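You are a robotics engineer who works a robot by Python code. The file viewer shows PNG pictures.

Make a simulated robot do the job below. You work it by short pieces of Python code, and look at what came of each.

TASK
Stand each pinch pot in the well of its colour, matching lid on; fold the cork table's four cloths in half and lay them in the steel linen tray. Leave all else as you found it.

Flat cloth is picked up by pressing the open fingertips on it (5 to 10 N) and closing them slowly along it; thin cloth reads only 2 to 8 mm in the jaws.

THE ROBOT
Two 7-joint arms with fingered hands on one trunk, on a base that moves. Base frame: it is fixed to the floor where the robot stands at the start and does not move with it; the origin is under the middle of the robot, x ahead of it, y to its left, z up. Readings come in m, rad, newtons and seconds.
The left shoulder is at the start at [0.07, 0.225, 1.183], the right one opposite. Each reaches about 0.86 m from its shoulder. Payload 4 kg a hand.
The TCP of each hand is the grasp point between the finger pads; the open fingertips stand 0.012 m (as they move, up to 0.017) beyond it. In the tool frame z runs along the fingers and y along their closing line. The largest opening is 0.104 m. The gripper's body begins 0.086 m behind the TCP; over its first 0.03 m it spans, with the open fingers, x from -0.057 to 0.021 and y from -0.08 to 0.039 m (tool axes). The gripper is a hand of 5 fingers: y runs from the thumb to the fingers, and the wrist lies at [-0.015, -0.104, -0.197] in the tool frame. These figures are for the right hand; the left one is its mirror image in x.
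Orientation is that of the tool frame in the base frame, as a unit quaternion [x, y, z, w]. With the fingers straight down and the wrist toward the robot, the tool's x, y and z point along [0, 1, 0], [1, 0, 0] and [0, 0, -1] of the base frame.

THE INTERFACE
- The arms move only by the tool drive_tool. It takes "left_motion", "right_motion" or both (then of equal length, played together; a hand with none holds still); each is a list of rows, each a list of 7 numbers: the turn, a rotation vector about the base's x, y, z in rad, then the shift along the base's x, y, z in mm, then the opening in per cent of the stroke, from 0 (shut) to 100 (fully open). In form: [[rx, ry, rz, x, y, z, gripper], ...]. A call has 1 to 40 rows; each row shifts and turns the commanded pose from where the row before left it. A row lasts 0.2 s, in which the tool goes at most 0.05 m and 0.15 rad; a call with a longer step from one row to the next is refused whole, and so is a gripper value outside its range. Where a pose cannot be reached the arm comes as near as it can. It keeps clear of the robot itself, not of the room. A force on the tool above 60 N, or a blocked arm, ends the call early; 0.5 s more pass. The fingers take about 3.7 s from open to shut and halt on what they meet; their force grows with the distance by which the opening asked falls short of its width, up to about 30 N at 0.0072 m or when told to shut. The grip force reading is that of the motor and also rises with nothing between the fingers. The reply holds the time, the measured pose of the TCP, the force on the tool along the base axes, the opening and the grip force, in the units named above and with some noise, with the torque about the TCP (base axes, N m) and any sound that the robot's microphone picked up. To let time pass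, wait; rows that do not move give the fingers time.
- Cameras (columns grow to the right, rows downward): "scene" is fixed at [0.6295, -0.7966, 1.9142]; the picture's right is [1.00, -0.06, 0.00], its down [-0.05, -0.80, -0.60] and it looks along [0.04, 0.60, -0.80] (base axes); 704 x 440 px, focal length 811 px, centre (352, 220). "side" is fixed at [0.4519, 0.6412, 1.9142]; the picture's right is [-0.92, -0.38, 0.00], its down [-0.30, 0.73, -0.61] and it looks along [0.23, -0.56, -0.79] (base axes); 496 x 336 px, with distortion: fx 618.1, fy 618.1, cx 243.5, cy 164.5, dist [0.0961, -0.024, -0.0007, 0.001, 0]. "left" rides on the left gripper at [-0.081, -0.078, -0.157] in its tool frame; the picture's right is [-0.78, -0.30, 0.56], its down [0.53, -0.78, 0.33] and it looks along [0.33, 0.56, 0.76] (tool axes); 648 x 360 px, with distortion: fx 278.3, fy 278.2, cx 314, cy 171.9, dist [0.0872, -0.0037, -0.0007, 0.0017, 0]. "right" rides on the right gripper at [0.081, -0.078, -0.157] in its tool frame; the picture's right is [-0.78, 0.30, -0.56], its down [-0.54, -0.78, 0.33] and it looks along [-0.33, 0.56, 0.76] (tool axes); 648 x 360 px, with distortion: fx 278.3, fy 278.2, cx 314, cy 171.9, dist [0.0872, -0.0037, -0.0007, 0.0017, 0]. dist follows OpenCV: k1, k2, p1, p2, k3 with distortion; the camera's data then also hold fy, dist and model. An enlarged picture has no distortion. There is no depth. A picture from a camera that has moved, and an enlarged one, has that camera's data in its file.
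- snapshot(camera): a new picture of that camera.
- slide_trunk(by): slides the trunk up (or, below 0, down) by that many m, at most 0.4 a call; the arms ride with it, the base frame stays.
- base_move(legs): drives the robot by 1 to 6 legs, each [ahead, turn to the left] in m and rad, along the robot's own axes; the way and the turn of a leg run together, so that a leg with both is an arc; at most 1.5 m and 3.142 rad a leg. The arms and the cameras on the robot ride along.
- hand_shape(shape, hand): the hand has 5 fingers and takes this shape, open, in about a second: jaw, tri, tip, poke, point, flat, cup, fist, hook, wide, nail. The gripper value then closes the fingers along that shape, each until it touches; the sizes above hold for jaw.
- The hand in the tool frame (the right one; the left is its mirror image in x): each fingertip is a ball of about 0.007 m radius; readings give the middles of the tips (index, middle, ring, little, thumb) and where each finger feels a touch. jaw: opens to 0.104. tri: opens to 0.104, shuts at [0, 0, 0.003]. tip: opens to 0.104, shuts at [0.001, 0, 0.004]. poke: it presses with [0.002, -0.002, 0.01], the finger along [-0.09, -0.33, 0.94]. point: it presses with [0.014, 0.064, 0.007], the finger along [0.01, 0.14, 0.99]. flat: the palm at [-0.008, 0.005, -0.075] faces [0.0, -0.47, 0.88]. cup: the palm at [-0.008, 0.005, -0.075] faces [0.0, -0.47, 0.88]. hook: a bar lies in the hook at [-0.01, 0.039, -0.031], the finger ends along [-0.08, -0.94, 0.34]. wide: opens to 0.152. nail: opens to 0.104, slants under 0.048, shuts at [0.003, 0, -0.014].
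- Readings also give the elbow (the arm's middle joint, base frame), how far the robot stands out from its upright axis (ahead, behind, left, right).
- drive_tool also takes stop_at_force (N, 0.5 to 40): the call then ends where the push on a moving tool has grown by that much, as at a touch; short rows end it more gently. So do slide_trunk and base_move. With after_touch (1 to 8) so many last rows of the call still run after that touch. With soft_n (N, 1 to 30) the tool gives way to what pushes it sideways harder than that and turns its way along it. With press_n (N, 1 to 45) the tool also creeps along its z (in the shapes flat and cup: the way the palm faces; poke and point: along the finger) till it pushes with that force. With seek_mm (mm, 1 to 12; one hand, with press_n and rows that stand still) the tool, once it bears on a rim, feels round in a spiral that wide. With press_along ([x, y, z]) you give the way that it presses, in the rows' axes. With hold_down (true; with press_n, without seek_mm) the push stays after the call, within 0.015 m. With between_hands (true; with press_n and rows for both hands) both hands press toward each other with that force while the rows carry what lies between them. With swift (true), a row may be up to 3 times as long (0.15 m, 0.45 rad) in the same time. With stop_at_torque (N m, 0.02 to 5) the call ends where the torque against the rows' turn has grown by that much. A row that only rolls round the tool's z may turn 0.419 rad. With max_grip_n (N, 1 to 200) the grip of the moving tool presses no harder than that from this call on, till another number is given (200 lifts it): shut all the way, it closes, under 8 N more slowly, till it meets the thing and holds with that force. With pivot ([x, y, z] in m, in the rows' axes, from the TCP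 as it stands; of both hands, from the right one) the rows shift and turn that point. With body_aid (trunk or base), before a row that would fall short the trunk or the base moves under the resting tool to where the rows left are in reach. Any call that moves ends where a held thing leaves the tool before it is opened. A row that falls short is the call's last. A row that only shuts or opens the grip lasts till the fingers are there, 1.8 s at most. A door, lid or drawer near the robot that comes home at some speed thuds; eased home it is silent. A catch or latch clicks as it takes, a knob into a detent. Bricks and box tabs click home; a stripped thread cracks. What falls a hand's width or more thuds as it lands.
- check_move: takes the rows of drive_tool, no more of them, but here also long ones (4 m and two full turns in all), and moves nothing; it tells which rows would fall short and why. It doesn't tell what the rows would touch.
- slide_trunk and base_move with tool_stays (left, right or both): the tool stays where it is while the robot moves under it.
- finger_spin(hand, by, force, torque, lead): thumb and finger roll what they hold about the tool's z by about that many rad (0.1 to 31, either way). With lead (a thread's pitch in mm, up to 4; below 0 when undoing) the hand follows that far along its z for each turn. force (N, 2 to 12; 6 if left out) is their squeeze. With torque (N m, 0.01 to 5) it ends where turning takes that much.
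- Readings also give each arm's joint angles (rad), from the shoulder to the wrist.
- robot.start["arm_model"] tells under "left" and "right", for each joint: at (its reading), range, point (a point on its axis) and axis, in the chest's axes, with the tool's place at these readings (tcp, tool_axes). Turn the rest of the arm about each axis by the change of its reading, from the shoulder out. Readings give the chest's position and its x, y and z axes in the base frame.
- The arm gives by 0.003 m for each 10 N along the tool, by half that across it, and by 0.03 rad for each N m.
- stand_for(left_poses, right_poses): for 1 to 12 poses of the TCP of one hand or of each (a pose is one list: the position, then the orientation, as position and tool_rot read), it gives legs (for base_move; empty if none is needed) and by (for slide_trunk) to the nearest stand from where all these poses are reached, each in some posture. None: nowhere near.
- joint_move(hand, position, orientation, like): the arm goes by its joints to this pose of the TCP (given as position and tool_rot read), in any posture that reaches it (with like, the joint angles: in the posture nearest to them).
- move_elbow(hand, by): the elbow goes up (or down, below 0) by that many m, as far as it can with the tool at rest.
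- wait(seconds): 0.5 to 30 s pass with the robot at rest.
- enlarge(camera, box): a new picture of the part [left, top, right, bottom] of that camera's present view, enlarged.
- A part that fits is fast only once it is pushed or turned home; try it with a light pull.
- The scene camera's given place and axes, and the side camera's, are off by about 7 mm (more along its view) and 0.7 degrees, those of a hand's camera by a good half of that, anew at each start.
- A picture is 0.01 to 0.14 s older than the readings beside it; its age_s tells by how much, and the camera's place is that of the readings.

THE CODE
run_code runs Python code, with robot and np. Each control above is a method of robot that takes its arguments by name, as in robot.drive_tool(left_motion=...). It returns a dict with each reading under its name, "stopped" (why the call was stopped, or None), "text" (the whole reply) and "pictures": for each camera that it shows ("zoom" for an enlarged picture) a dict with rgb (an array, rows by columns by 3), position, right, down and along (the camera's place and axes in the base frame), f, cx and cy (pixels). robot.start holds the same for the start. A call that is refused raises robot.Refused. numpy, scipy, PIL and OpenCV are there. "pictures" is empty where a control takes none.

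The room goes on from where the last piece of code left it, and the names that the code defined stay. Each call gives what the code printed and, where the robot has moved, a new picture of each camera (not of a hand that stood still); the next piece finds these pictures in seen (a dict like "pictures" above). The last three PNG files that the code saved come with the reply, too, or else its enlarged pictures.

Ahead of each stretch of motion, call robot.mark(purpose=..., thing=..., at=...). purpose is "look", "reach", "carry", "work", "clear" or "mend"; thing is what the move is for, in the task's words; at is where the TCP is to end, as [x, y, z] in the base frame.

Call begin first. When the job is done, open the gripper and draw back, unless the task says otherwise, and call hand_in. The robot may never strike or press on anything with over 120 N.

Request:
begin()

```text
The code runs in /workdir/runs/start0.
t: 0.0
left_position: [0.4601, 0.1314, 0.9367]
left_tool_rot: [0.708, 0.707, 0.001, -0.001]
left_contact_force: [0.0, 0.0, 0.0]
left_ft_torque: [0.0, 0.0, 0.0]
left_opening: 0.1037
left_finger_force: 0.0
left_shape: jaw
left_fingertips: [[-0.0061, 0.0576, 0.0029], [0.0115, 0.0588, 0.0042], [0.0283, 0.0603, -0.0006], [0.0424, 0.0571, -0.0192], [-0.0007, -0.0585, 0.0019]]
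left_joint angles: [0.974, 0.747, -1.103, 2.293, 0.623, -1.709, 1.25]
left_elbow: [0.285, 0.436, 1.048]
right_position: [0.5386, -0.3261, 1.0272]
right_tool_rot: [0.707, 0.707, -0.001, -0.001]
right_contact_force: [0.0, 0.0, 0.0]
right_ft_torque: [0.0, 0.0, 0.0]
right_opening: 0.1037
right_finger_force: 0.2
right_shape: jaw
right_fingertips: [[0.0059, 0.0577, 0.0025], [-0.01, 0.0593, 0.0044], [-0.0277, 0.0583, 0.0002], [-0.0426, 0.058, -0.0194], [-0.0003, -0.0582, 0.0018]]
right_joint angles: [0.696, 0.784, -0.194, 1.981, 0.799, -1.777, 0.429]
right_elbow: [0.236, -0.455, 1.015]
trunk travel left (down, up): [-0.678, 0.262]
robot x, y, heading: [0.0008, 0.0027, 0.006]
stands out: [0.62, 0.27, 0.51, 0.54]
chest position: [0.0002, -0.0001, 1.1833]
chest axes: [[1.0, 0.0, -0.0002], [0.0, 1.0, 0.0], [0.0002, 0.0, 1.0]]
at 0 s; pictures: scene, right, left, side
```

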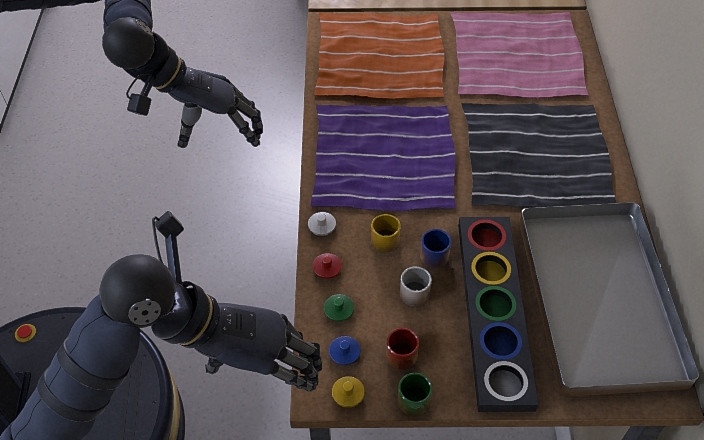

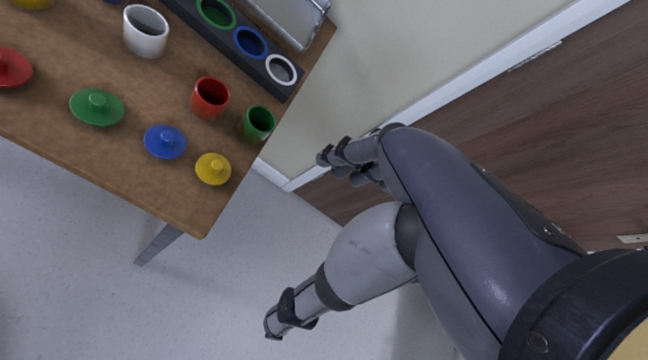

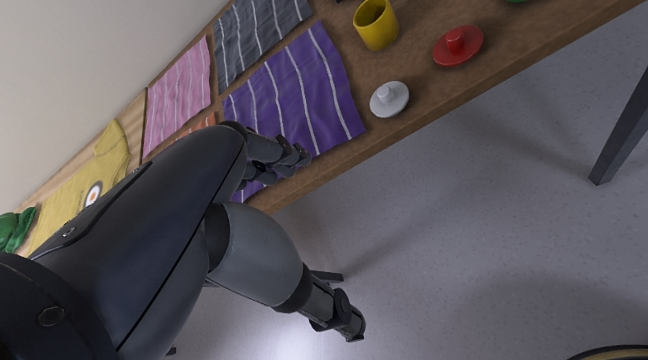

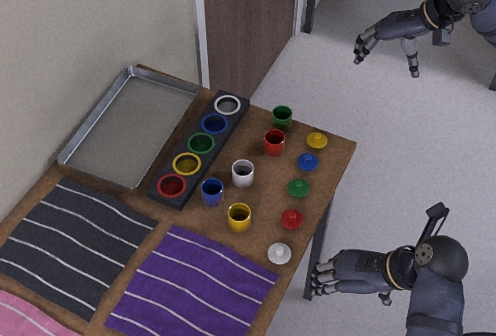

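```python
import json, pickle, os
from PIL import Image
st=robot.start
print(st.keys())
for k,v in st['pictures'].items():
    print(k,{a:(b if a!='rgb' else b.shape) for a,b in v.items()})
print(st['arm_model'])
def save(p,name):
    Image.fromarray(np.asarray(p['rgb']).astype(np.uint8)).save(name)
z=robot.enlarge(camera='scene',box=[290,200,550,430])
print(z.keys()); print(z['text'])
Z1=z['pictures']['zoom']; print({a:(b if a!='rgb' else b.shape) for a,b in Z1.items()})
z=robot.enlarge(camera='side',box=[140,80,370,280]); Z2=z['pictures']['zoom']
```

```text
dict_keys(['stopped', 'text', 't', 'left_position', 'left_tool_rot', 'left_contact_force', 'left_ft_torque', 'left_opening', 'left_finger_force', 'left_shape', 'left_fingertips', 'left_joint angles', 'left_elbow', 'right_position', 'right_tool_rot', 'right_contact_force', 'right_ft_torque', 'right_opening', 'right_finger_force', 'right_shape', 'right_fingertips', 'right_joint angles', 'right_elbow', 'trunk travel left (down, up)', 'robot x, y, heading', 'stands out', 'chest position', 'chest axes', 'pictures', 'arm_model'])
scene {'position': array([ 0.6295, -0.7966,  1.9142]), 'right': array([ 0.998, -0.063,  0.   ]), 'down': array([-0.0504, -0.7976, -0.601 ]), 'along': array([ 0.0379,  0.5998, -0.7992]), 'f': 811.0, 'cx': 352.0, 'cy': 220.0, 'age_s': 0.065, 'rgb': (440, 704, 3)}
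right {'position': array([ 0.4611, -0.2447,  1.1841]), 'right': array([ 0.2974, -0.7769,  0.5549]), 'down': array([-0.7773, -0.5346, -0.3317]), 'along': array([ 0.5544, -0.3327, -0.7628]), 'f': 278.3, 'cx': 314.0, 'cy': 171.9, 'fy': 278.2, 'dist': array([ 0.0872, -0.0037, -0.0007,  0.0017,  0.    ]), 'model': 'radial', 'age_s': 0.037, 'rgb': (360, 648, 3)}
left {'position': array([0.3818, 0.0501, 1.094 ]), 'right': array([-0.2969, -0.7741, -0.5591]), 'down': array([-0.776 ,  0.5368, -0.3311]), 'along': array([ 0.5564,  0.3355, -0.7602]), 'f': 278.3, 'cx': 314.0, 'cy': 171.9, 'fy': 278.2, 'dist': array([ 0.0872, -0.0037, -0.0007,  0.0017,  0.    ]), 'model': 'radial', 'age_s': 0.04, 'rgb': (360, 648, 3)}
side {'position': array([0.4519, 0.6412, 1.9142]), 'right': array([-0.9237, -0.3832,  0.    ]), 'down': array([-0.3041,  0.733 , -0.6085]), 'along': array([ 0.2332, -0.562 , -0.7936]), 'f': 618.1, 'cx': 243.5, 'cy': 164.5, 'fy': 618.1, 'dist': array([ 0.0961, -0.024 , -0.0007,  0.001 ,  0.    ]), 'model': 'radial', 'age_s': 0.11, 'rgb': (336, 496, 3)}
{'left': {'at': [0.97354, 0.74787, -1.10252, 2.29371, 0.62291, -1.70885, 1.24983], 'range': [[-1.15192, 2.96706], [-0.40143, 2.56563], [-2.56563, 2.56563], [0.03491, 2.51327], [-2.86234, 2.86234], [-2.00713, 2.00713], [-3.00197, 3.00197]], 'point': [[0.0698, 0.1551, 0.0001], [0.0698, 0.2251, 0.0001], [0.1298, 0.2924, -0.0407], [0.285, 0.4364, -0.1353], [0.3205, 0.3446, -0.1116], [0.3554, 0.1464, -0.0491], [0.3885, 0.1464, -0.093]], 'axis': [[0.0, -1.0, 0.0], [0.5623, 0.0, 0.827], [-0.6063, -0.68, 0.4123], [-0.2479, -0.331, -0.9105], [-0.1654, 0.9405, -0.2969], [-0.7582, -0.3138, -0.5715], [-0.6019, -0.0001, 0.7986]], 'slides': [False, False, False, False, False, False, False], 'tcp': [0.4598, 0.1315, -0.2463], 'tool_axes': [[0.0014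, 1.0, 0.0012], [1.0, -0.0014, 0.0001], [0.0001, 0.0012, -1.0]]}, 'right': {'at': [0.69551, 0.78453, -0.19443, 1.98095, 0.80006, -1.77587, 0.42865], 'range': [[-1.15192, 2.96706], [-0.40143, 2.56563], [-2.56563, 2.56563], [0.03491, 2.51327], [-2.86234, 2.86234], [-2.00713, 2.00713], [-3.00197, 3.00197]], 'point': [[0.0698, -0.1549, 0.0001], [0.0698, -0.2249, 0.0001], [0.1147, -0.2949, -0.0537], [0.2363, -0.4554, -0.1687], [0.3098, -0.4268, -0.1053], [0.4342, -0.341, 0.0417], [0.4672, -0.341, -0.0023]], 'axis': [[0.0, -1.0, 0.0], [-0.7676, 0.0, -0.6409], [0.4536, -0.7065, -0.5432], [-0.296, -0.6944, 0.6559], [0.59, 0.4071, 0.6973], [0.3328, -0.9094, 0.2495], [0.6001, 0.0001, -0.7999]], 'slides': [False, False, False, False, False, False, False], 'tcp': [0.5382, -0.326, -0.1558], 'tool_axes': [[-0.0003, 1.0, -0.0001], [1.0, 0.0003, -0.0022], [-0.0022, -0.0001, -1.0]]}}
dict_keys(['stopped', 'text', '1.91 times; it has an f, cx and cy of its own', 'pictures'])
1.91 times; it has an f, cx and cy of its own
{'position': array([ 0.6295, -0.7966,  1.9142]), 'right': array([ 0.998, -0.063,  0.   ]), 'down': array([-0.0504, -0.7976, -0.601 ]), 'along': array([ 0.0379,  0.5998, -0.7992]), 'f': 1551.5, 'cx': 221.9, 'cy': 38.3, 'age_s': 0.065, 'rgb': (440, 704, 3)}
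at 0 s; pictures: 002_zoom.png, 003_zoom.png
```

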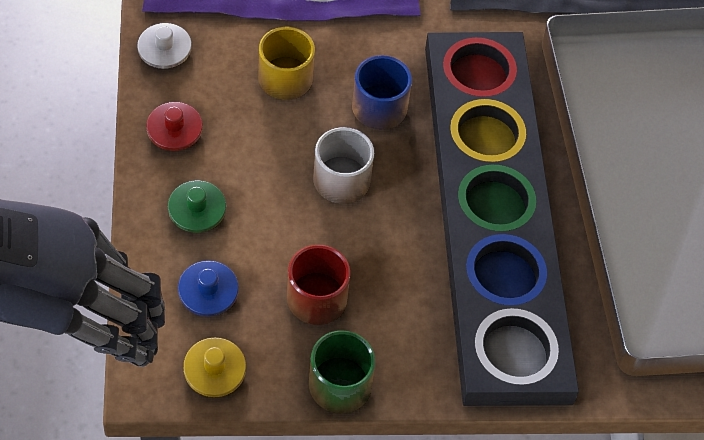

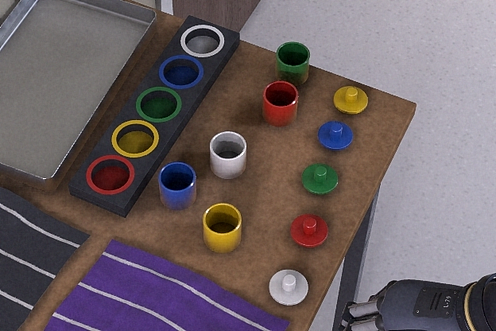

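```python
import cv2
from scipy.spatial.transform import Rotation as Rot
np.set_printoptions(precision=4,suppress=True,linewidth=160)
def ray(p,u,v):
    f=p['f'];fy=p.get('fy',f)
    if p.get('dist') is not None and np.any(np.asarray(p['dist'])!=0):
        K=np.array([[f,0,p['cx']],[0,fy,p['cy']],[0,0,1.]])
        x,y=cv2.undistortPoints(np.array([[[u,v]]],float),K,np.asarray(p['dist'],float))[0,0]
    else: x,y=(u-p['cx'])/f,(v-p['cy'])/fy
    d=np.asarray(p['right'])*x+np.asarray(p['down'])*y+np.asarray(p['along'])
    return np.asarray(p['position'],float),d/np.linalg.norm(d)
def onz(p,u,v,z):
    o,d=ray(p,u,v); return o+d*(z-o[2])/d[2]
def proj(p,X):
    X=np.atleast_2d(X)-np.asarray(p['position'])
    c=np.stack([X@np.asarray(p['right']),X@np.asarray(p['down']),X@np.asarray(p['along'])],1)
    x=c[:,0]/c[:,2];y=c[:,1]/c[:,2]
    if p.get('dist') is not None:
        k1,k2,p1,p2,k3=p['dist']; r2=x*x+y*y; s=1+k1*r2+k2*r2**2+k3*r2**3
        x,y=x*s+2*p1*x*y+p2*(r2+2*x*x), y*s+p1*(r2+2*y*y)+2*p2*x*y
    return np.stack([x*p['f']+p['cx'],y*p.get('fy',p['f'])+p['cy']],1)
def tri(obs):
    A=np.zeros((3,3));b=np.zeros(3);rs=[]
    for p,u,v in obs:
        o,d=ray(p,u,v);M=np.eye(3)-np.outer(d,d);A+=M;b+=M@o;rs.append((o,M))
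    X=np.linalg.solve(A,b)
    return X,[round(float(np.linalg.norm(M@(X-o))),4) for o,M in rs]
P0=robot.start['pictures']
def zoom(cam,box):
    return robot.enlarge(camera=cam,box=[int(b) for b in box])['pictures']['zoom']
# lid knob tops
sc={'w':(164,36),'r':(174,114),'g':(197,194),'b':(208,276),'y':(214,354)}
sd={'w':(289,279),'r':(310,222),'g':(321,170),'b':(337,127),'y':(352,91)}
for k in sc: print(k,tri([(Z1,*sc[k]),(Z2,*sd[k])]))
sc={'y':(287,48),'b':(383,77),'w':(344,149),'r':(319,270),'g':(342,358)}
sd={'y':(222,218),'b':(177,176),'w':(228,146),'r':(280,94),'g':(293,54)}
for k in sc: print('pot',k,tri([(Z1,*sc[k]),(Z2,*sd[k])]))
sc={'r':(480,66),'y':(488,130),'g':(497,197),'b':(507,269),'w':(517,346)}
sd={'r':(110,174),'y':(135,139),'g':(159,104),'b':(181,71),'w':(202,40)}
for k in sc: print('well',k,tri([(Z1,*sc[k]),(Z2,*sd[k])]))
print('corner',tri([(Z1,104,423),(Z2,416,103)]))
A=zoom('scene',[300,200,460,300]);B=zoom('scene',[300,320,460,420]);C=zoom('right',[0,0,340,250])
```

```text
w (array([0.6277, 0.0335, 0.8152]), [0.0029, 0.0029])
r (array([ 0.6322, -0.0526,  0.818 ]), [0.0035, 0.0035])
g (array([ 0.6468, -0.1339,  0.8193]), [0.0042, 0.0042])
b (array([ 0.651 , -0.2101,  0.8195]), [0.0046, 0.0046])
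y (array([ 0.652 , -0.2778,  0.8208]), [0.0043, 0.0043])
pot y (array([ 0.7326, -0.0037,  0.8378]), [0.0034, 0.0034])
pot b (array([ 0.8111, -0.0404,  0.8389]), [0.0037, 0.0037])
pot w (array([ 0.7695, -0.1105,  0.8385]), [0.0041, 0.0041])
pot r (array([ 0.7379, -0.2204,  0.8383]), [0.0039, 0.0039])
pot g (array([ 0.7473, -0.2959,  0.839 ]), [0.0043, 0.0043])
well r (array([ 0.8998, -0.0214,  0.8206]), [0.0037, 0.0037])
well y (array([ 0.8956, -0.0871,  0.8193]), [0.0041, 0.0041])
well g (array([ 0.8913, -0.1538,  0.8209]), [0.0045, 0.0045])
well b (array([ 0.8878, -0.2203,  0.8215]), [0.0045, 0.0045])
well w (array([ 0.884 , -0.2865,  0.8216]), [0.0045, 0.0045])
corner (array([ 0.5658, -0.3155,  0.7917]), [0.004, 0.004])
at 0 s; pictures: 004_zoom.png, 005_zoom.png, 006_zoom.png
```

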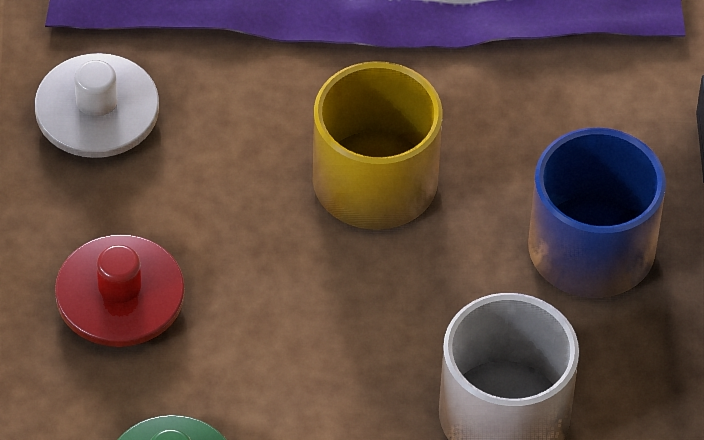

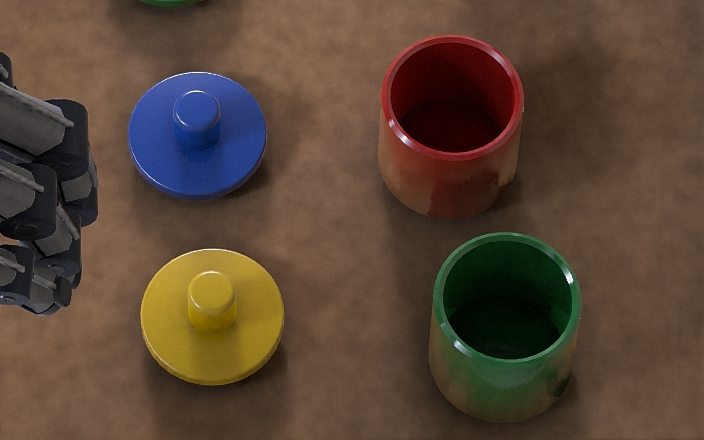

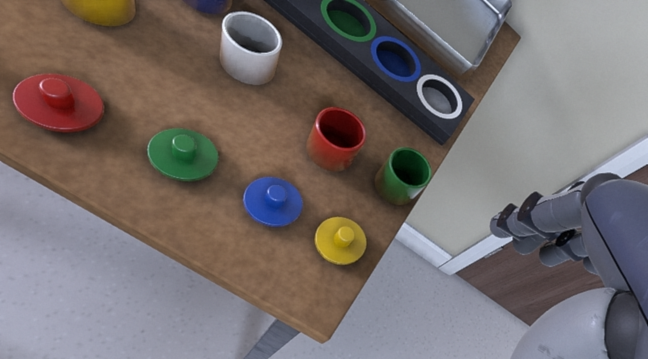

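```python
A=zoom('scene',[300,0,640,220]);B=zoom('scene',[500,190,704,410]);C=zoom('side',[0,150,300,336])
```

```text
at 0 s; pictures: 007_zoom.png, 008_zoom.png, 009_zoom.png
```

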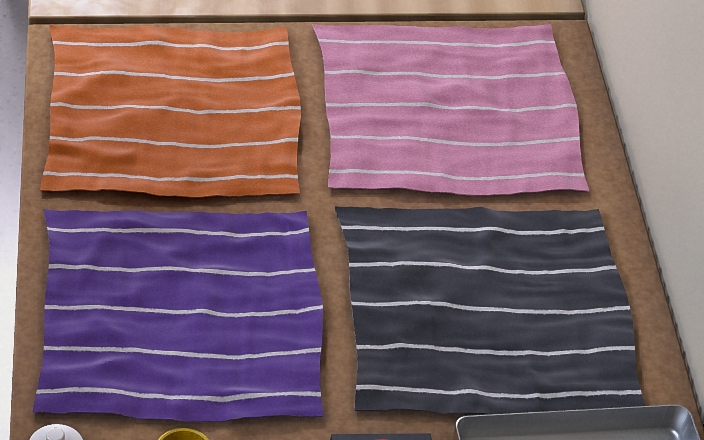

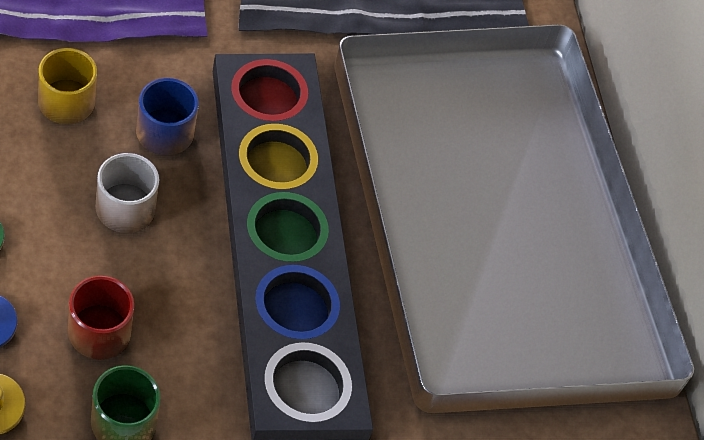

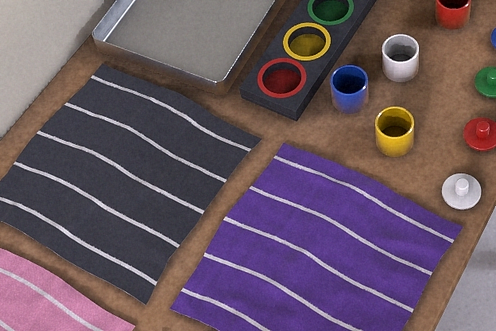

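```python
ZT=0.792
for n,c in dict(orange=[(50,25),(288,28),(299,194),(40,190)],pink=[(312,25),(552,24),(590,190),(329,188)],purple=[(44,210),(307,211),(323,416),(34,412)],grey=[(335,207),(599,209),(643,409),(355,410)]).items():
    print(n,np.array([onz(A,u,v,ZT+.002)[:2] for u,v in c]).round(3).tolist())
print('table',[onz(A,u,v,ZT).round(3) for u,v in [(29,21),(585,20),(11,420),(690,380)]])
print('tray',[onz(B,u,v,ZT+.025).round(3) for u,v in [(339,36),(572,25),(696,377),(421,395)]])
print(tri([(B,341,39),(C,221,88)]),tri([(B,568,27),(C,92,38)]))
print(tri([(A,34,412),(C,462,226)]),tri([(A,323,416),(C,284,143)]),tri([(A,355,410),(C,262,138)]),tri([(A,335,207),(C,147,303)]),tri([(A,307,211),(C,169,309)]))
print('rack',[onz(B,u,v,0.82).round(3) for u,v in [(215,54),(315,54),(372,429),(252,430)]])
D=zoom('left',[0,0,648,360])
```

```text
orange [[0.647, 0.603], [0.901, 0.582], [0.88, 0.332], [0.628, 0.354]]
pink [[0.927, 0.585], [1.184, 0.571], [1.164, 0.32], [0.91, 0.339]]
purple [[0.631, 0.326], [0.884, 0.309], [0.865, 0.059], [0.613, 0.079]]
grey [[0.912, 0.313], [1.167, 0.294], [1.146, 0.049], [0.894, 0.064]]
table [array([0.625, 0.614, 0.792]), array([1.222, 0.578, 0.792]), array([0.593, 0.073, 0.792]), array([1.197, 0.08 , 0.792])]
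tray [array([0.973, 0.034, 0.817]), array([1.175, 0.033, 0.817]), array([ 1.176, -0.298,  0.817]), array([ 0.97 , -0.299,  0.817])]
(array([0.966 , 0.0245, 0.8224]), [0.0059, 0.0059]) (array([1.1605, 0.0213, 0.8275]), [0.0049, 0.0049])
(array([0.6101, 0.0776, 0.7954]), [0.0028, 0.0028]) (array([0.8604, 0.0552, 0.7972]), [0.0037, 0.0037]) (array([0.8892, 0.0596, 0.7978]), [0.0036, 0.0036]) (array([0.9082, 0.3077, 0.7976]), [0.003, 0.003]) (array([0.8809, 0.3044, 0.7975]), [0.0026, 0.0026])
rack [array([0.863, 0.019, 0.82 ]), array([0.948, 0.014, 0.82 ]), array([ 0.928, -0.324,  0.82 ]), array([ 0.842, -0.32 ,  0.82 ])]
at 0 s; pictures: 010_zoom.png
```

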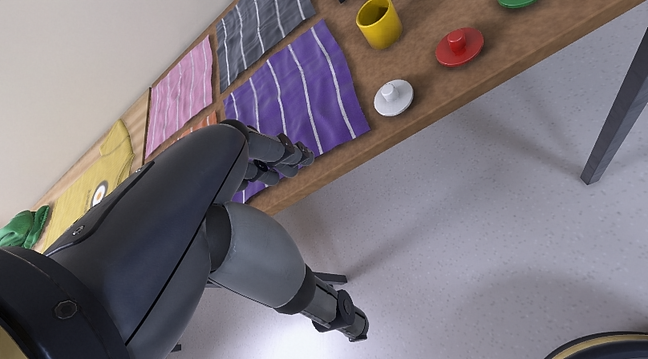

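```python
def zoomat(cam,X,k=6,base=None):
    p=base or P0[cam]
    h,w=p['rgb'].shape[:2]
    u,v=proj(p,X)[0]
    bw,bh=w/k,h/k
    l=min(max(u-bw/2,0),w-bw);t=min(max(v-bh/2,0),h-bh)
    return zoom(cam,[round(l),round(t),round(l+bw),round(t+bh)])
lid0={'w':(0.6277,0.0335),'r':(0.6322,-0.0526),'g':(0.6468,-0.1339),'b':(0.651,-0.2101),'y':(0.652,-0.2778)}
pot0={'y':(0.7326,-0.0037),'b':(0.8111,-0.0404),'w':(0.7695,-0.1105),'r':(0.7379,-0.2204),'g':(0.7473,-0.2959)}
well0={'r':(0.8998,-0.0214),'y':(0.8956,-0.0871),'g':(0.8913,-0.1538),'b':(0.8878,-0.2203),'w':(0.884,-0.2865)}
a=zoomat('scene',[*well0['w'],0.82]); b=zoomat('left',[0.66,0.0,0.81],k=4); c=zoomat('right',[0.70,-0.26,0.81],k=4)
```

```text
at 0 s; pictures: 011_zoom.png, 012_zoom.png, 013_zoom.png
```

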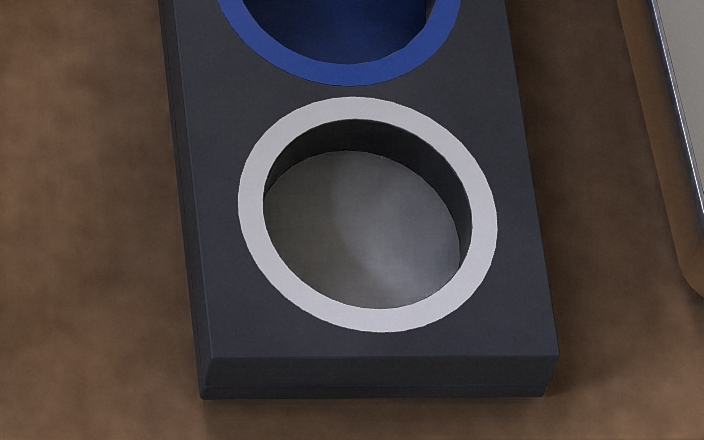

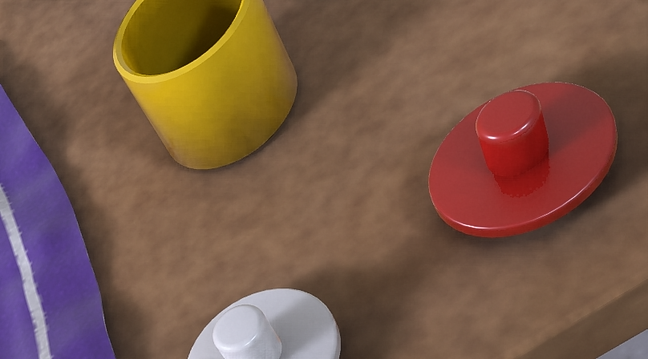

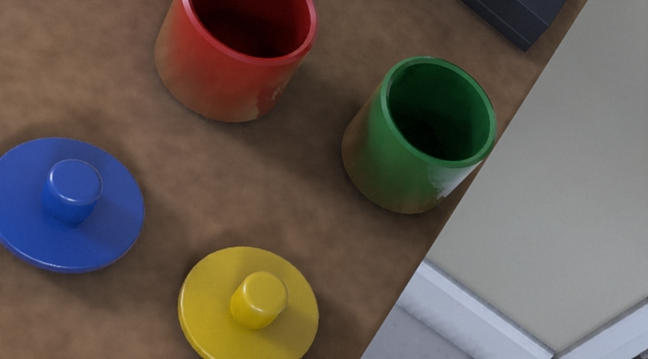

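```python
from scipy.ndimage import gaussian_filter, map_coordinates
from scipy.optimize import least_squares, minimize
def circ(c,R,th): return np.stack([c[0]+R*np.cos(th),c[1]+R*np.sin(th),np.full_like(th,c[2])],1)
def prep(p,s=1.0):
    im=np.asarray(p['rgb']).astype(float); im=np.sqrt(im+4)*16
    return np.stack([gaussian_filter(im[...,i],s) for i in range(3)],-1)
def samp(im,uv):
    return np.stack([map_coordinates(im[...,i],[uv[...,1],uv[...,0]],order=1,mode='nearest') for i in range(3)],-1)
def arcs(p,c,part,n=72):
    az=np.arctan2(p['position'][1]-c[1],p['position'][0]-c[0])
    if part=='all': return np.linspace(0,2*np.pi,n,endpoint=False)
    if part=='near': return az+np.linspace(-1.35,1.35,n//2)
    return az+np.pi+np.linspace(-1.35,1.35,n//2)
def curve(p,c,R,th):
    uv=proj(p,circ(c,R,th)); uv2=proj(p,circ(c,R,th+1e-3)); t=uv2-uv; t/=np.linalg.norm(t,axis=1)[:,None]
    return uv,np.stack([t[:,1],-t[:,0]],1)
def score(im,uv,n):
    g=np.linalg.norm(samp(im,uv+n)-samp(im,uv-n),axis=-1)
    ok=(uv[:,0]>1)&(uv[:,1]>1)&(uv[:,0]<im.shape[1]-2)&(uv[:,1]<im.shape[0]-2)
    return np.sum(np.sqrt(g)*ok)
def align(p,xy,model,rng=0.008,step=0.001):
    # model: list of (R,z,part)
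    im=prep(p,2.0); best=None
    cs=[curve(p,[xy[0],xy[1],z],R,arcs(p,[*xy,z],part,36)) for R,z,part in model]
    uv=np.concatenate([c[0] for c in cs]); n=np.concatenate([c[1] for c in cs])
    z=model[0][1]; u0=proj(p,[*xy,z])[0]
    J=np.stack([proj(p,[xy[0]+1e-3,xy[1],z])[0]-u0,proj(p,[xy[0],xy[1]+1e-3,z])[0]-u0],1)/1e-3
    g=np.arange(-rng,rng+1e-9,step)
    for dx in g:
        for dy in g:
            s=score(im,uv+J@[dx,dy],n*1.5)
            if best is None or s>best[0]: best=(s,dx,dy)
    im=prep(p,1.2)
    def f(q):
        return -sum(score(im,*curve(p,[q[0]/1000,q[1]/1000,z],R,arcs(p,[*xy,z],part))) for R,z,part in model)
    q0=np.array([xy[0]+best[1],xy[1]+best[2]])*1000
    r=minimize(f,q0,method='Nelder-Mead',options=dict(initial_simplex=[q0,q0+[.6,0],q0+[0,.6]],xatol=.02))
    return r.x/1000
def edges(p,c,R,part,w=3.0,s=0.9,thr=6):
    im=prep(p,s); th=arcs(p,c,part); uv,n=curve(p,c,R,th)
    t=np.arange(-w,w+.01,.25)
    pts=uv[:,None]+n[:,None]*t[None,:,None]
    g=np.linalg.norm(samp(im,pts+n[:,None]*.7)-samp(im,pts-n[:,None]*.7),axis=-1)
    i=g.argmax(1); e=pts[np.arange(len(i)),i]
    ok=(i>0)&(i<len(t)-1)&(g.max(1)>thr)&(e[:,0]>3)&(e[:,1]>3)&(e[:,0]<im.shape[1]-4)&(e[:,1]<im.shape[0]-4)
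    return e[ok]
def radial(p,xy,z,part,R=np.arange(0.004,0.036,0.0001)):
    im=prep(p,0.8); th=arcs(p,[*xy,z],part)
    s=np.array([score(im,*curve(p,[*xy,z],r,th))/len(th) for r in R])
    from scipy.signal import find_peaks
    i,_=find_peaks(s,prominence=0.5); return [(round(R[j],4),round(s[j],1)) for j in i]
for k in 'wg':
  for cam in ['scene','side']:
    p=zoomat(cam,[*well0[k],0.82]); xy=align(p,well0[k],[(0.032,0.82,'all'),(0.026,0.82,'all')]); print('well',cam,xy,radial(p,xy,0.82,'all'))
    p=zoomat(cam,[*pot0[k],0.82]); xy=align(p,pot0[k],[(0.024,0.838,'far'),(0.0205,0.838,'all'),(0.024,0.792,'near')]); print('pot',cam,xy,radial(p,xy,0.838,'far'),radial(p,xy,0.838,'near'),radial(p,xy,0.792,'near'))
    p=zoomat(cam,[*lid0[k],0.81]); xy=align(p,lid0[k],[(0.0245,0.803,'far'),(0.0245,0.799,'near')]); print('lid',cam,xy,radial(p,xy,0.803,'far'),radial(p,xy,0.803,'near'))
save(p,'t.png')
```

```text
well scene [ 0.8885 -0.2845] [(np.float64(0.0165), np.float64(2.4)), (np.float64(0.0256), np.float64(11.3)), (np.float64(0.0318), np.float64(11.3))]
pot scene [ 0.7739 -0.1116] [(np.float64(0.0075), np.float64(2.3)), (np.float64(0.021), np.float64(6.9)), (np.float64(0.023), np.float64(5.2)), (np.float64(0.0241), np.float64(11.0))] [(np.float64(0.021), np.float64(10.9)), (np.float64(0.0221), np.float64(4.7)), (np.float64(0.0241), np.float64(6.3))] [(np.float64(0.0224), np.float64(4.6))]
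lid scene [0.6308 0.0334] [(np.float64(0.0079), np.float64(2.8)), (np.float64(0.0196), np.float64(1.9)), (np.float64(0.0243), np.float64(9.6))] [(np.float64(0.0064), np.float64(2.6)), (np.float64(0.0086), np.float64(2.6)), (np.float64(0.0236), np.float64(4.5)), (np.float64(0.0258), np.float64(5.9)), (np.float64(0.0288), np.float64(2.4))]
well side [ 0.879  -0.2862] [(np.float64(0.0104), np.float64(2.9)), (np.float64(0.0255), np.float64(11.5)), (np.float64(0.0318), np.float64(11.9))]
pot side [ 0.7661 -0.1115] [(np.float64(0.0098), np.float64(3.1)), (np.float64(0.0211), np.float64(6.6)), (np.float64(0.0241), np.float64(9.7))] [(np.float64(0.0208), np.float64(10.8)), (np.float64(0.0241), np.float64(5.4))] [(np.float64(0.0155), np.float64(2.9)), (np.float64(0.0214), np.float64(4.8))]
lid side [0.6241 0.0358] [(np.float64(0.0087), np.float64(2.4)), (np.float64(0.0159), np.float64(2.4)), (np.float64(0.0239), np.float64(10.0))] [(np.float64(0.0076), np.float64(4.0)), (np.float64(0.0233), np.float64(3.2)), (np.float64(0.0244), np.float64(6.2)), (np.float64(0.0258), np.float64(7.0))]
well scene [ 0.8961 -0.1523] [(np.float64(0.0148), np.float64(2.0)), (np.float64(0.0256), np.float64(7.6)), (np.float64(0.0317), np.float64(5.5))]
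pot scene [ 0.7527 -0.2958] [(np.float64(0.0099), np.float64(2.1)), (np.float64(0.0207), np.float64(6.6)), (np.float64(0.0229), np.float64(5.1)), (np.float64(0.024), np.float64(5.0))] [(np.float64(0.0212), np.float64(7.0)), (np.float64(0.0246), np.float64(3.6)), (np.float64(0.0306), np.float64(2.0))] [(np.float64(0.0102), np.float64(2.3)), (np.float64(0.0233), np.float64(3.8))]
lid scene [ 0.6507 -0.1345] [(np.float64(0.0174), np.float64(2.4)), (np.float64(0.0244), np.float64(6.7))] [(np.float64(0.0067), np.float64(2.7)), (np.float64(0.0237), np.float64(5.2)), (np.float64(0.0252), np.float64(3.4)), (np.float64(0.0285), np.float64(2.3))]
well side [ 0.8875 -0.1538] [(np.float64(0.012), np.float64(2.3)), (np.float64(0.0255), np.float64(7.4)), (np.float64(0.0317), np.float64(6.2))]
pot side [ 0.7434 -0.2964] [(np.float64(0.0068), np.float64(2.8)), (np.float64(0.021), np.float64(7.9)), (np.float64(0.0241), np.float64(9.6))] [(np.float64(0.0065), np.float64(2.7)), (np.float64(0.0211), np.float64(9.9)), (np.float64(0.0241), np.float64(5.0))] [(np.float64(0.0139), np.float64(3.8)), (np.float64(0.0167), np.float64(3.8)), (np.float64(0.0224), np.float64(3.6))]
lid side [ 0.643  -0.1333] [(np.float64(0.0054), np.float64(3.6)), (np.float64(0.0239), np.float64(5.4))] [(np.float64(0.0072), np.float64(2.4)), (np.float64(0.0231), np.float64(5.1)), (np.float64(0.0242), np.float64(5.8)), (np.float64(0.0265), np.float64(3.7))]
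at 0 s; pictures: t.png
```

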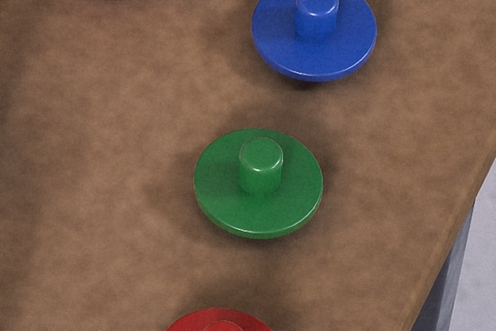

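```python
G=dict(zw=0.82,zp=0.838,zl=0.803,zl2=0.799,Rwo=0.03175,Rwi=0.02555,Rpo=0.0241,Rpi=0.021,Rl=0.0241)
MOD={'well':[('Rwo','zw','all'),('Rwi','zw','all')],'pot':[('Rpo','zp','far'),('Rpi','zp','all')],'lid':[('Rl','zl','far'),('Rl','zl2','near')]}
OBJ={}
for t,d in [('well',well0),('pot',pot0),('lid',lid0)]:
    for k,v in d.items(): OBJ[(t,k)]=np.array(v)
OBS=[]  # dict(cam,p,obj,R,z,part,pts,tool)
def toolpose(r,h): return np.array(r[h+'_position']),Rot.from_quat(r[h+'_tool_rot'])
vis={'scene':list(OBJ),'side':list(OBJ),
     'right':[('well','g'),('well','b'),('well','w'),('pot','w'),('pot','r'),('pot','g'),('lid','g'),('lid','b'),('lid','y'),('lid','r')],
     'left':[('lid','w'),('lid','r'),('pot','y')]}
tiles=[]
for cam,l in vis.items():
    for o in l:
        m=[(G[a],G[b],c) for a,b,c in MOD[o[0]]]
        p=zoomat(cam,[*OBJ[o],m[0][1]],k=6 if cam in('scene','side') else 5)
        xy=align(p,OBJ[o],m,rng=0.012 if cam in('left','right') else 0.008)
        im=np.asarray(p['rgb']).copy()
        for a,b,c in MOD[o[0]]:
            e=edges(p,[*xy,G[b]],G[a],c,w=3.0)
            OBS.append(dict(cam=cam,p={k:v for k,v in p.items() if k!='rgb'},obj=o,R=a,z=b,part=c,pts=e,tool=toolpose(robot.start,cam) if cam in('left','right') else None))
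            for q in e: cv2.circle(im,(int(round(q[0])),int(round(q[1]))),1,(0,255,255),-1)
        print(cam,o,xy)
        u,v=proj(p,[*xy,m[0][1]])[0].astype(int); im=np.pad(im,((160,160),(160,160),(0,0)))
        tiles.append(cv2.resize(im[v+10:v+310,u+10:u+310],(200,200),interpolation=cv2.INTER_AREA))
while len(tiles)%8: tiles.append(np.zeros_like(tiles[0]))
Image.fromarray(np.vstack([np.hstack(tiles[i:i+8]) for i in range(0,len(tiles),8)])).save('t.png')
```

```text
scene ('well', 'r') [ 0.9034 -0.0201]
scene ('well', 'y') [ 0.8997 -0.0861]
scene ('well', 'g') [ 0.896  -0.1521]
scene ('well', 'b') [ 0.8922 -0.2183]
scene ('well', 'w') [ 0.8885 -0.2845]
scene ('pot', 'y') [ 0.7356 -0.0036]
scene ('pot', 'b') [ 0.8149 -0.0398]
scene ('pot', 'w') [ 0.7739 -0.1115]
scene ('pot', 'r') [ 0.7418 -0.2209]
scene ('pot', 'g') [ 0.7522 -0.296 ]
scene ('lid', 'w') [0.6304 0.034 ]
scene ('lid', 'r') [ 0.6355 -0.053 ]
scene ('lid', 'g') [ 0.6505 -0.1339]
scene ('lid', 'b') [ 0.6554 -0.2104]
scene ('lid', 'y') [ 0.6565 -0.2786]
side ('well', 'r') [ 0.8958 -0.0212]
side ('well', 'y') [ 0.8915 -0.0876]
side ('well', 'g') [ 0.8874 -0.1537]
side ('well', 'b') [ 0.8832 -0.2199]
side ('well', 'w') [ 0.8789 -0.2862]
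side ('pot', 'y') [ 0.7288 -0.0026]
side ('pot', 'b') [ 0.8075 -0.0399]
side ('pot', 'w') [ 0.766  -0.1118]
side ('pot', 'r') [ 0.7334 -0.2208]
side ('pot', 'g') [ 0.7434 -0.2963]
side ('lid', 'w') [0.624  0.0359]
side ('lid', 'r') [ 0.6285 -0.0515]
side ('lid', 'g') [ 0.6429 -0.1332]
side ('lid', 'b') [ 0.6473 -0.2101]
side ('lid', 'y') [ 0.6482 -0.2784]
right ('well', 'g') [ 0.8794 -0.1441]
right ('well', 'b') [ 0.8763 -0.2103]
right ('well', 'w') [ 0.873  -0.2766]
right ('pot', 'w') [ 0.7602 -0.0972]
right ('pot', 'r') [ 0.7285 -0.2068]
right ('pot', 'g') [ 0.736  -0.2831]
right ('lid', 'g') [ 0.6372 -0.1194]
right ('lid', 'b') [ 0.6425 -0.1961]
right ('lid', 'y') [ 0.6438 -0.2646]
right ('lid', 'r') [ 0.6198 -0.0598]
left ('lid', 'w') [0.6233 0.0474]
left ('lid', 'r') [ 0.6273 -0.0416]
left ('pot', 'y') [0.7308 0.0076]
at 0 s; pictures: t.png
```

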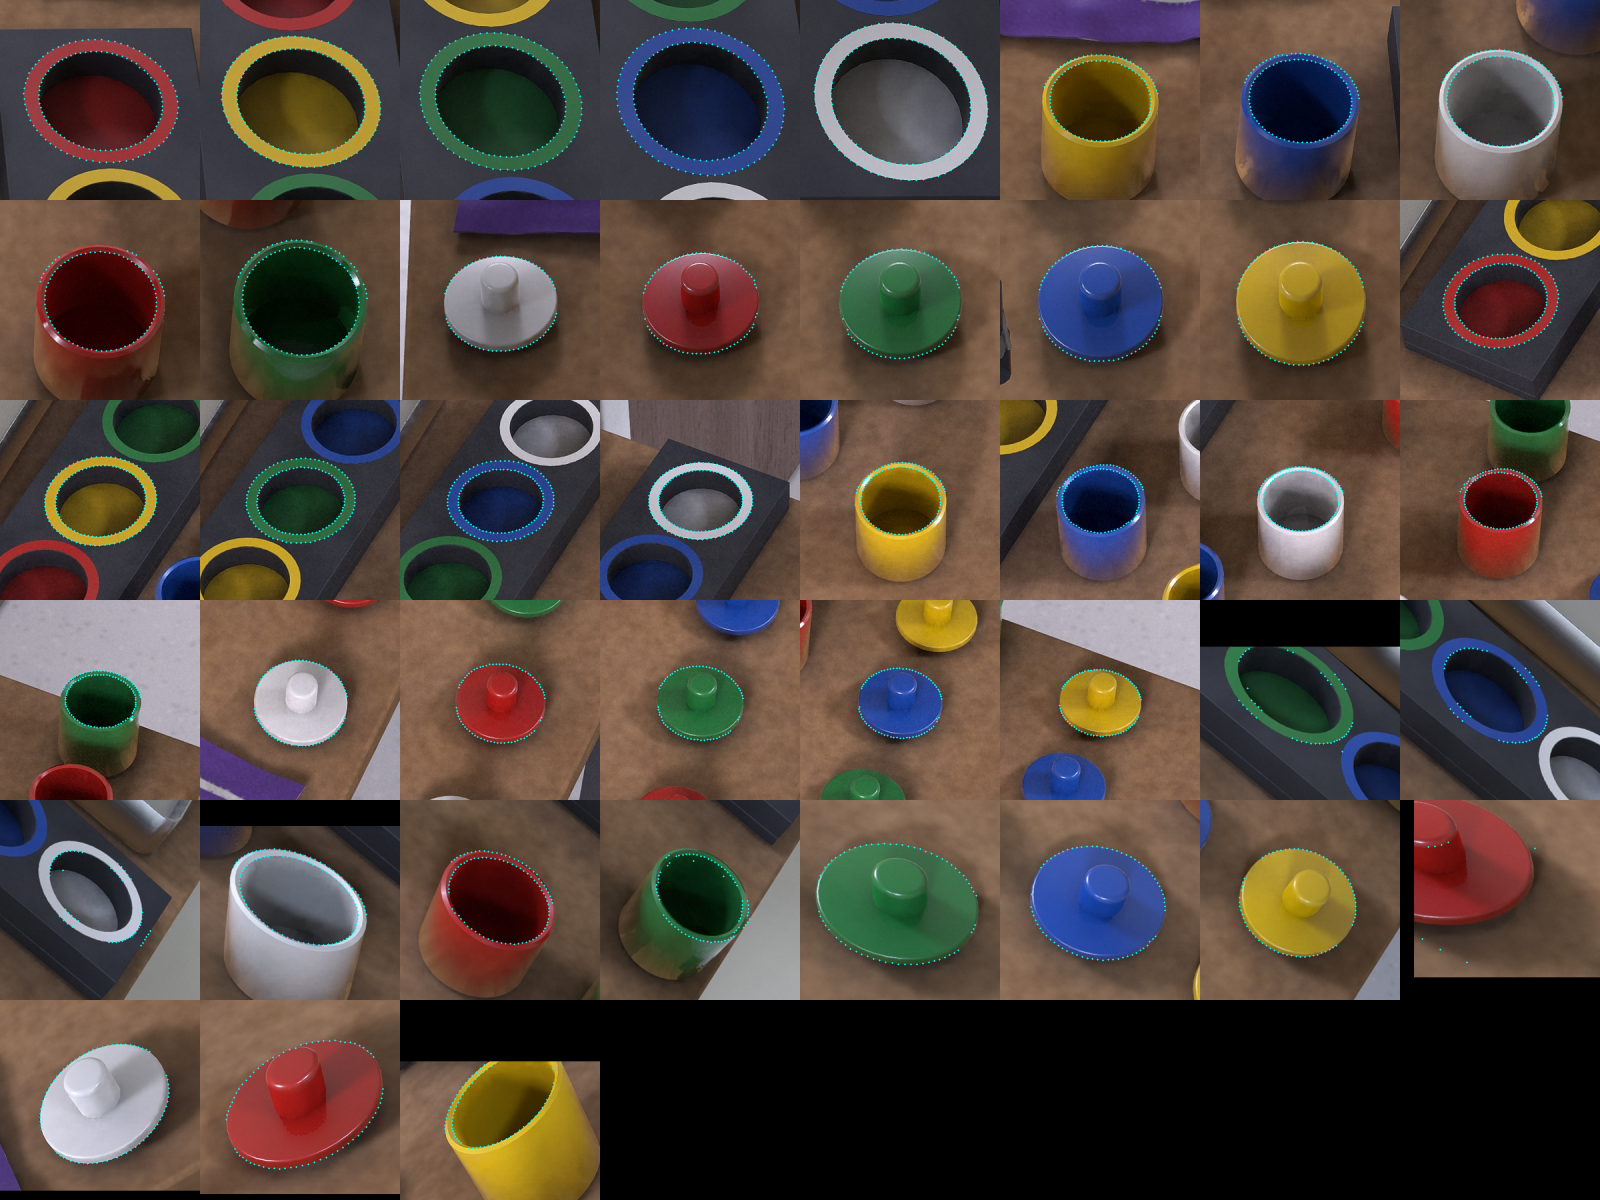

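```python
def tipsW(r,h):
    t,R=toolpose(r,h); return t+R.apply(np.array(r[h+'_fingertips']))
tiles=[]
FT={}
for cam,h in [('scene','right'),('scene','left'),('side','right'),('side','left')]:
    T=tipsW(robot.start,h)
    p=zoomat(cam,T[[0,1,2,4]].mean(0)*0.5+0.25*(T[1]+T[4]),k=4.5); FT[cam,h]=p
    im=np.asarray(p['rgb']).copy(); im=(255*(im/255.)**0.6).astype(np.uint8)
    for X in T:
        u,v=proj(p,X)[0]; r=0.007*p['f']/((X-p['position'])@p['along'])
        cv2.circle(im,(int(u),int(v)),int(r),(0,255,0),1)
    tiles.append(np.pad(im,((0,440-im.shape[0]),(0,704-im.shape[1]),(0,0))))
Image.fromarray(np.vstack([np.hstack(tiles[:2]),np.hstack(tiles[2:])])).save('t.png')
tiles=[]
for h in ['right','left']:
    T=tipsW(robot.start,h)
    for X0 in (T[0],T[4]):
        p=zoomat(h,X0,k=4); FT[h,len(tiles)%2]=p
        im=np.asarray(p['rgb']).copy(); im=(255*(im/255.)**0.6).astype(np.uint8)
        for X in T:
            u,v=proj(p,X)[0]; r=0.007*p['f']/((X-p['position'])@p['along'])
            cv2.circle(im,(int(u),int(v)),int(r),(0,255,0),1)
        tiles.append(im)
Image.fromarray(np.vstack([np.hstack(tiles[:2]),np.hstack(tiles[2:])])).save('t2.png')
print(robot.start['right_position'],robot.start['right_tool_rot'])
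```

```text
[0.5386, -0.3261, 1.0272] [0.707, 0.707, -0.001, -0.001]
at 0 s; pictures: t.png, t2.png
```

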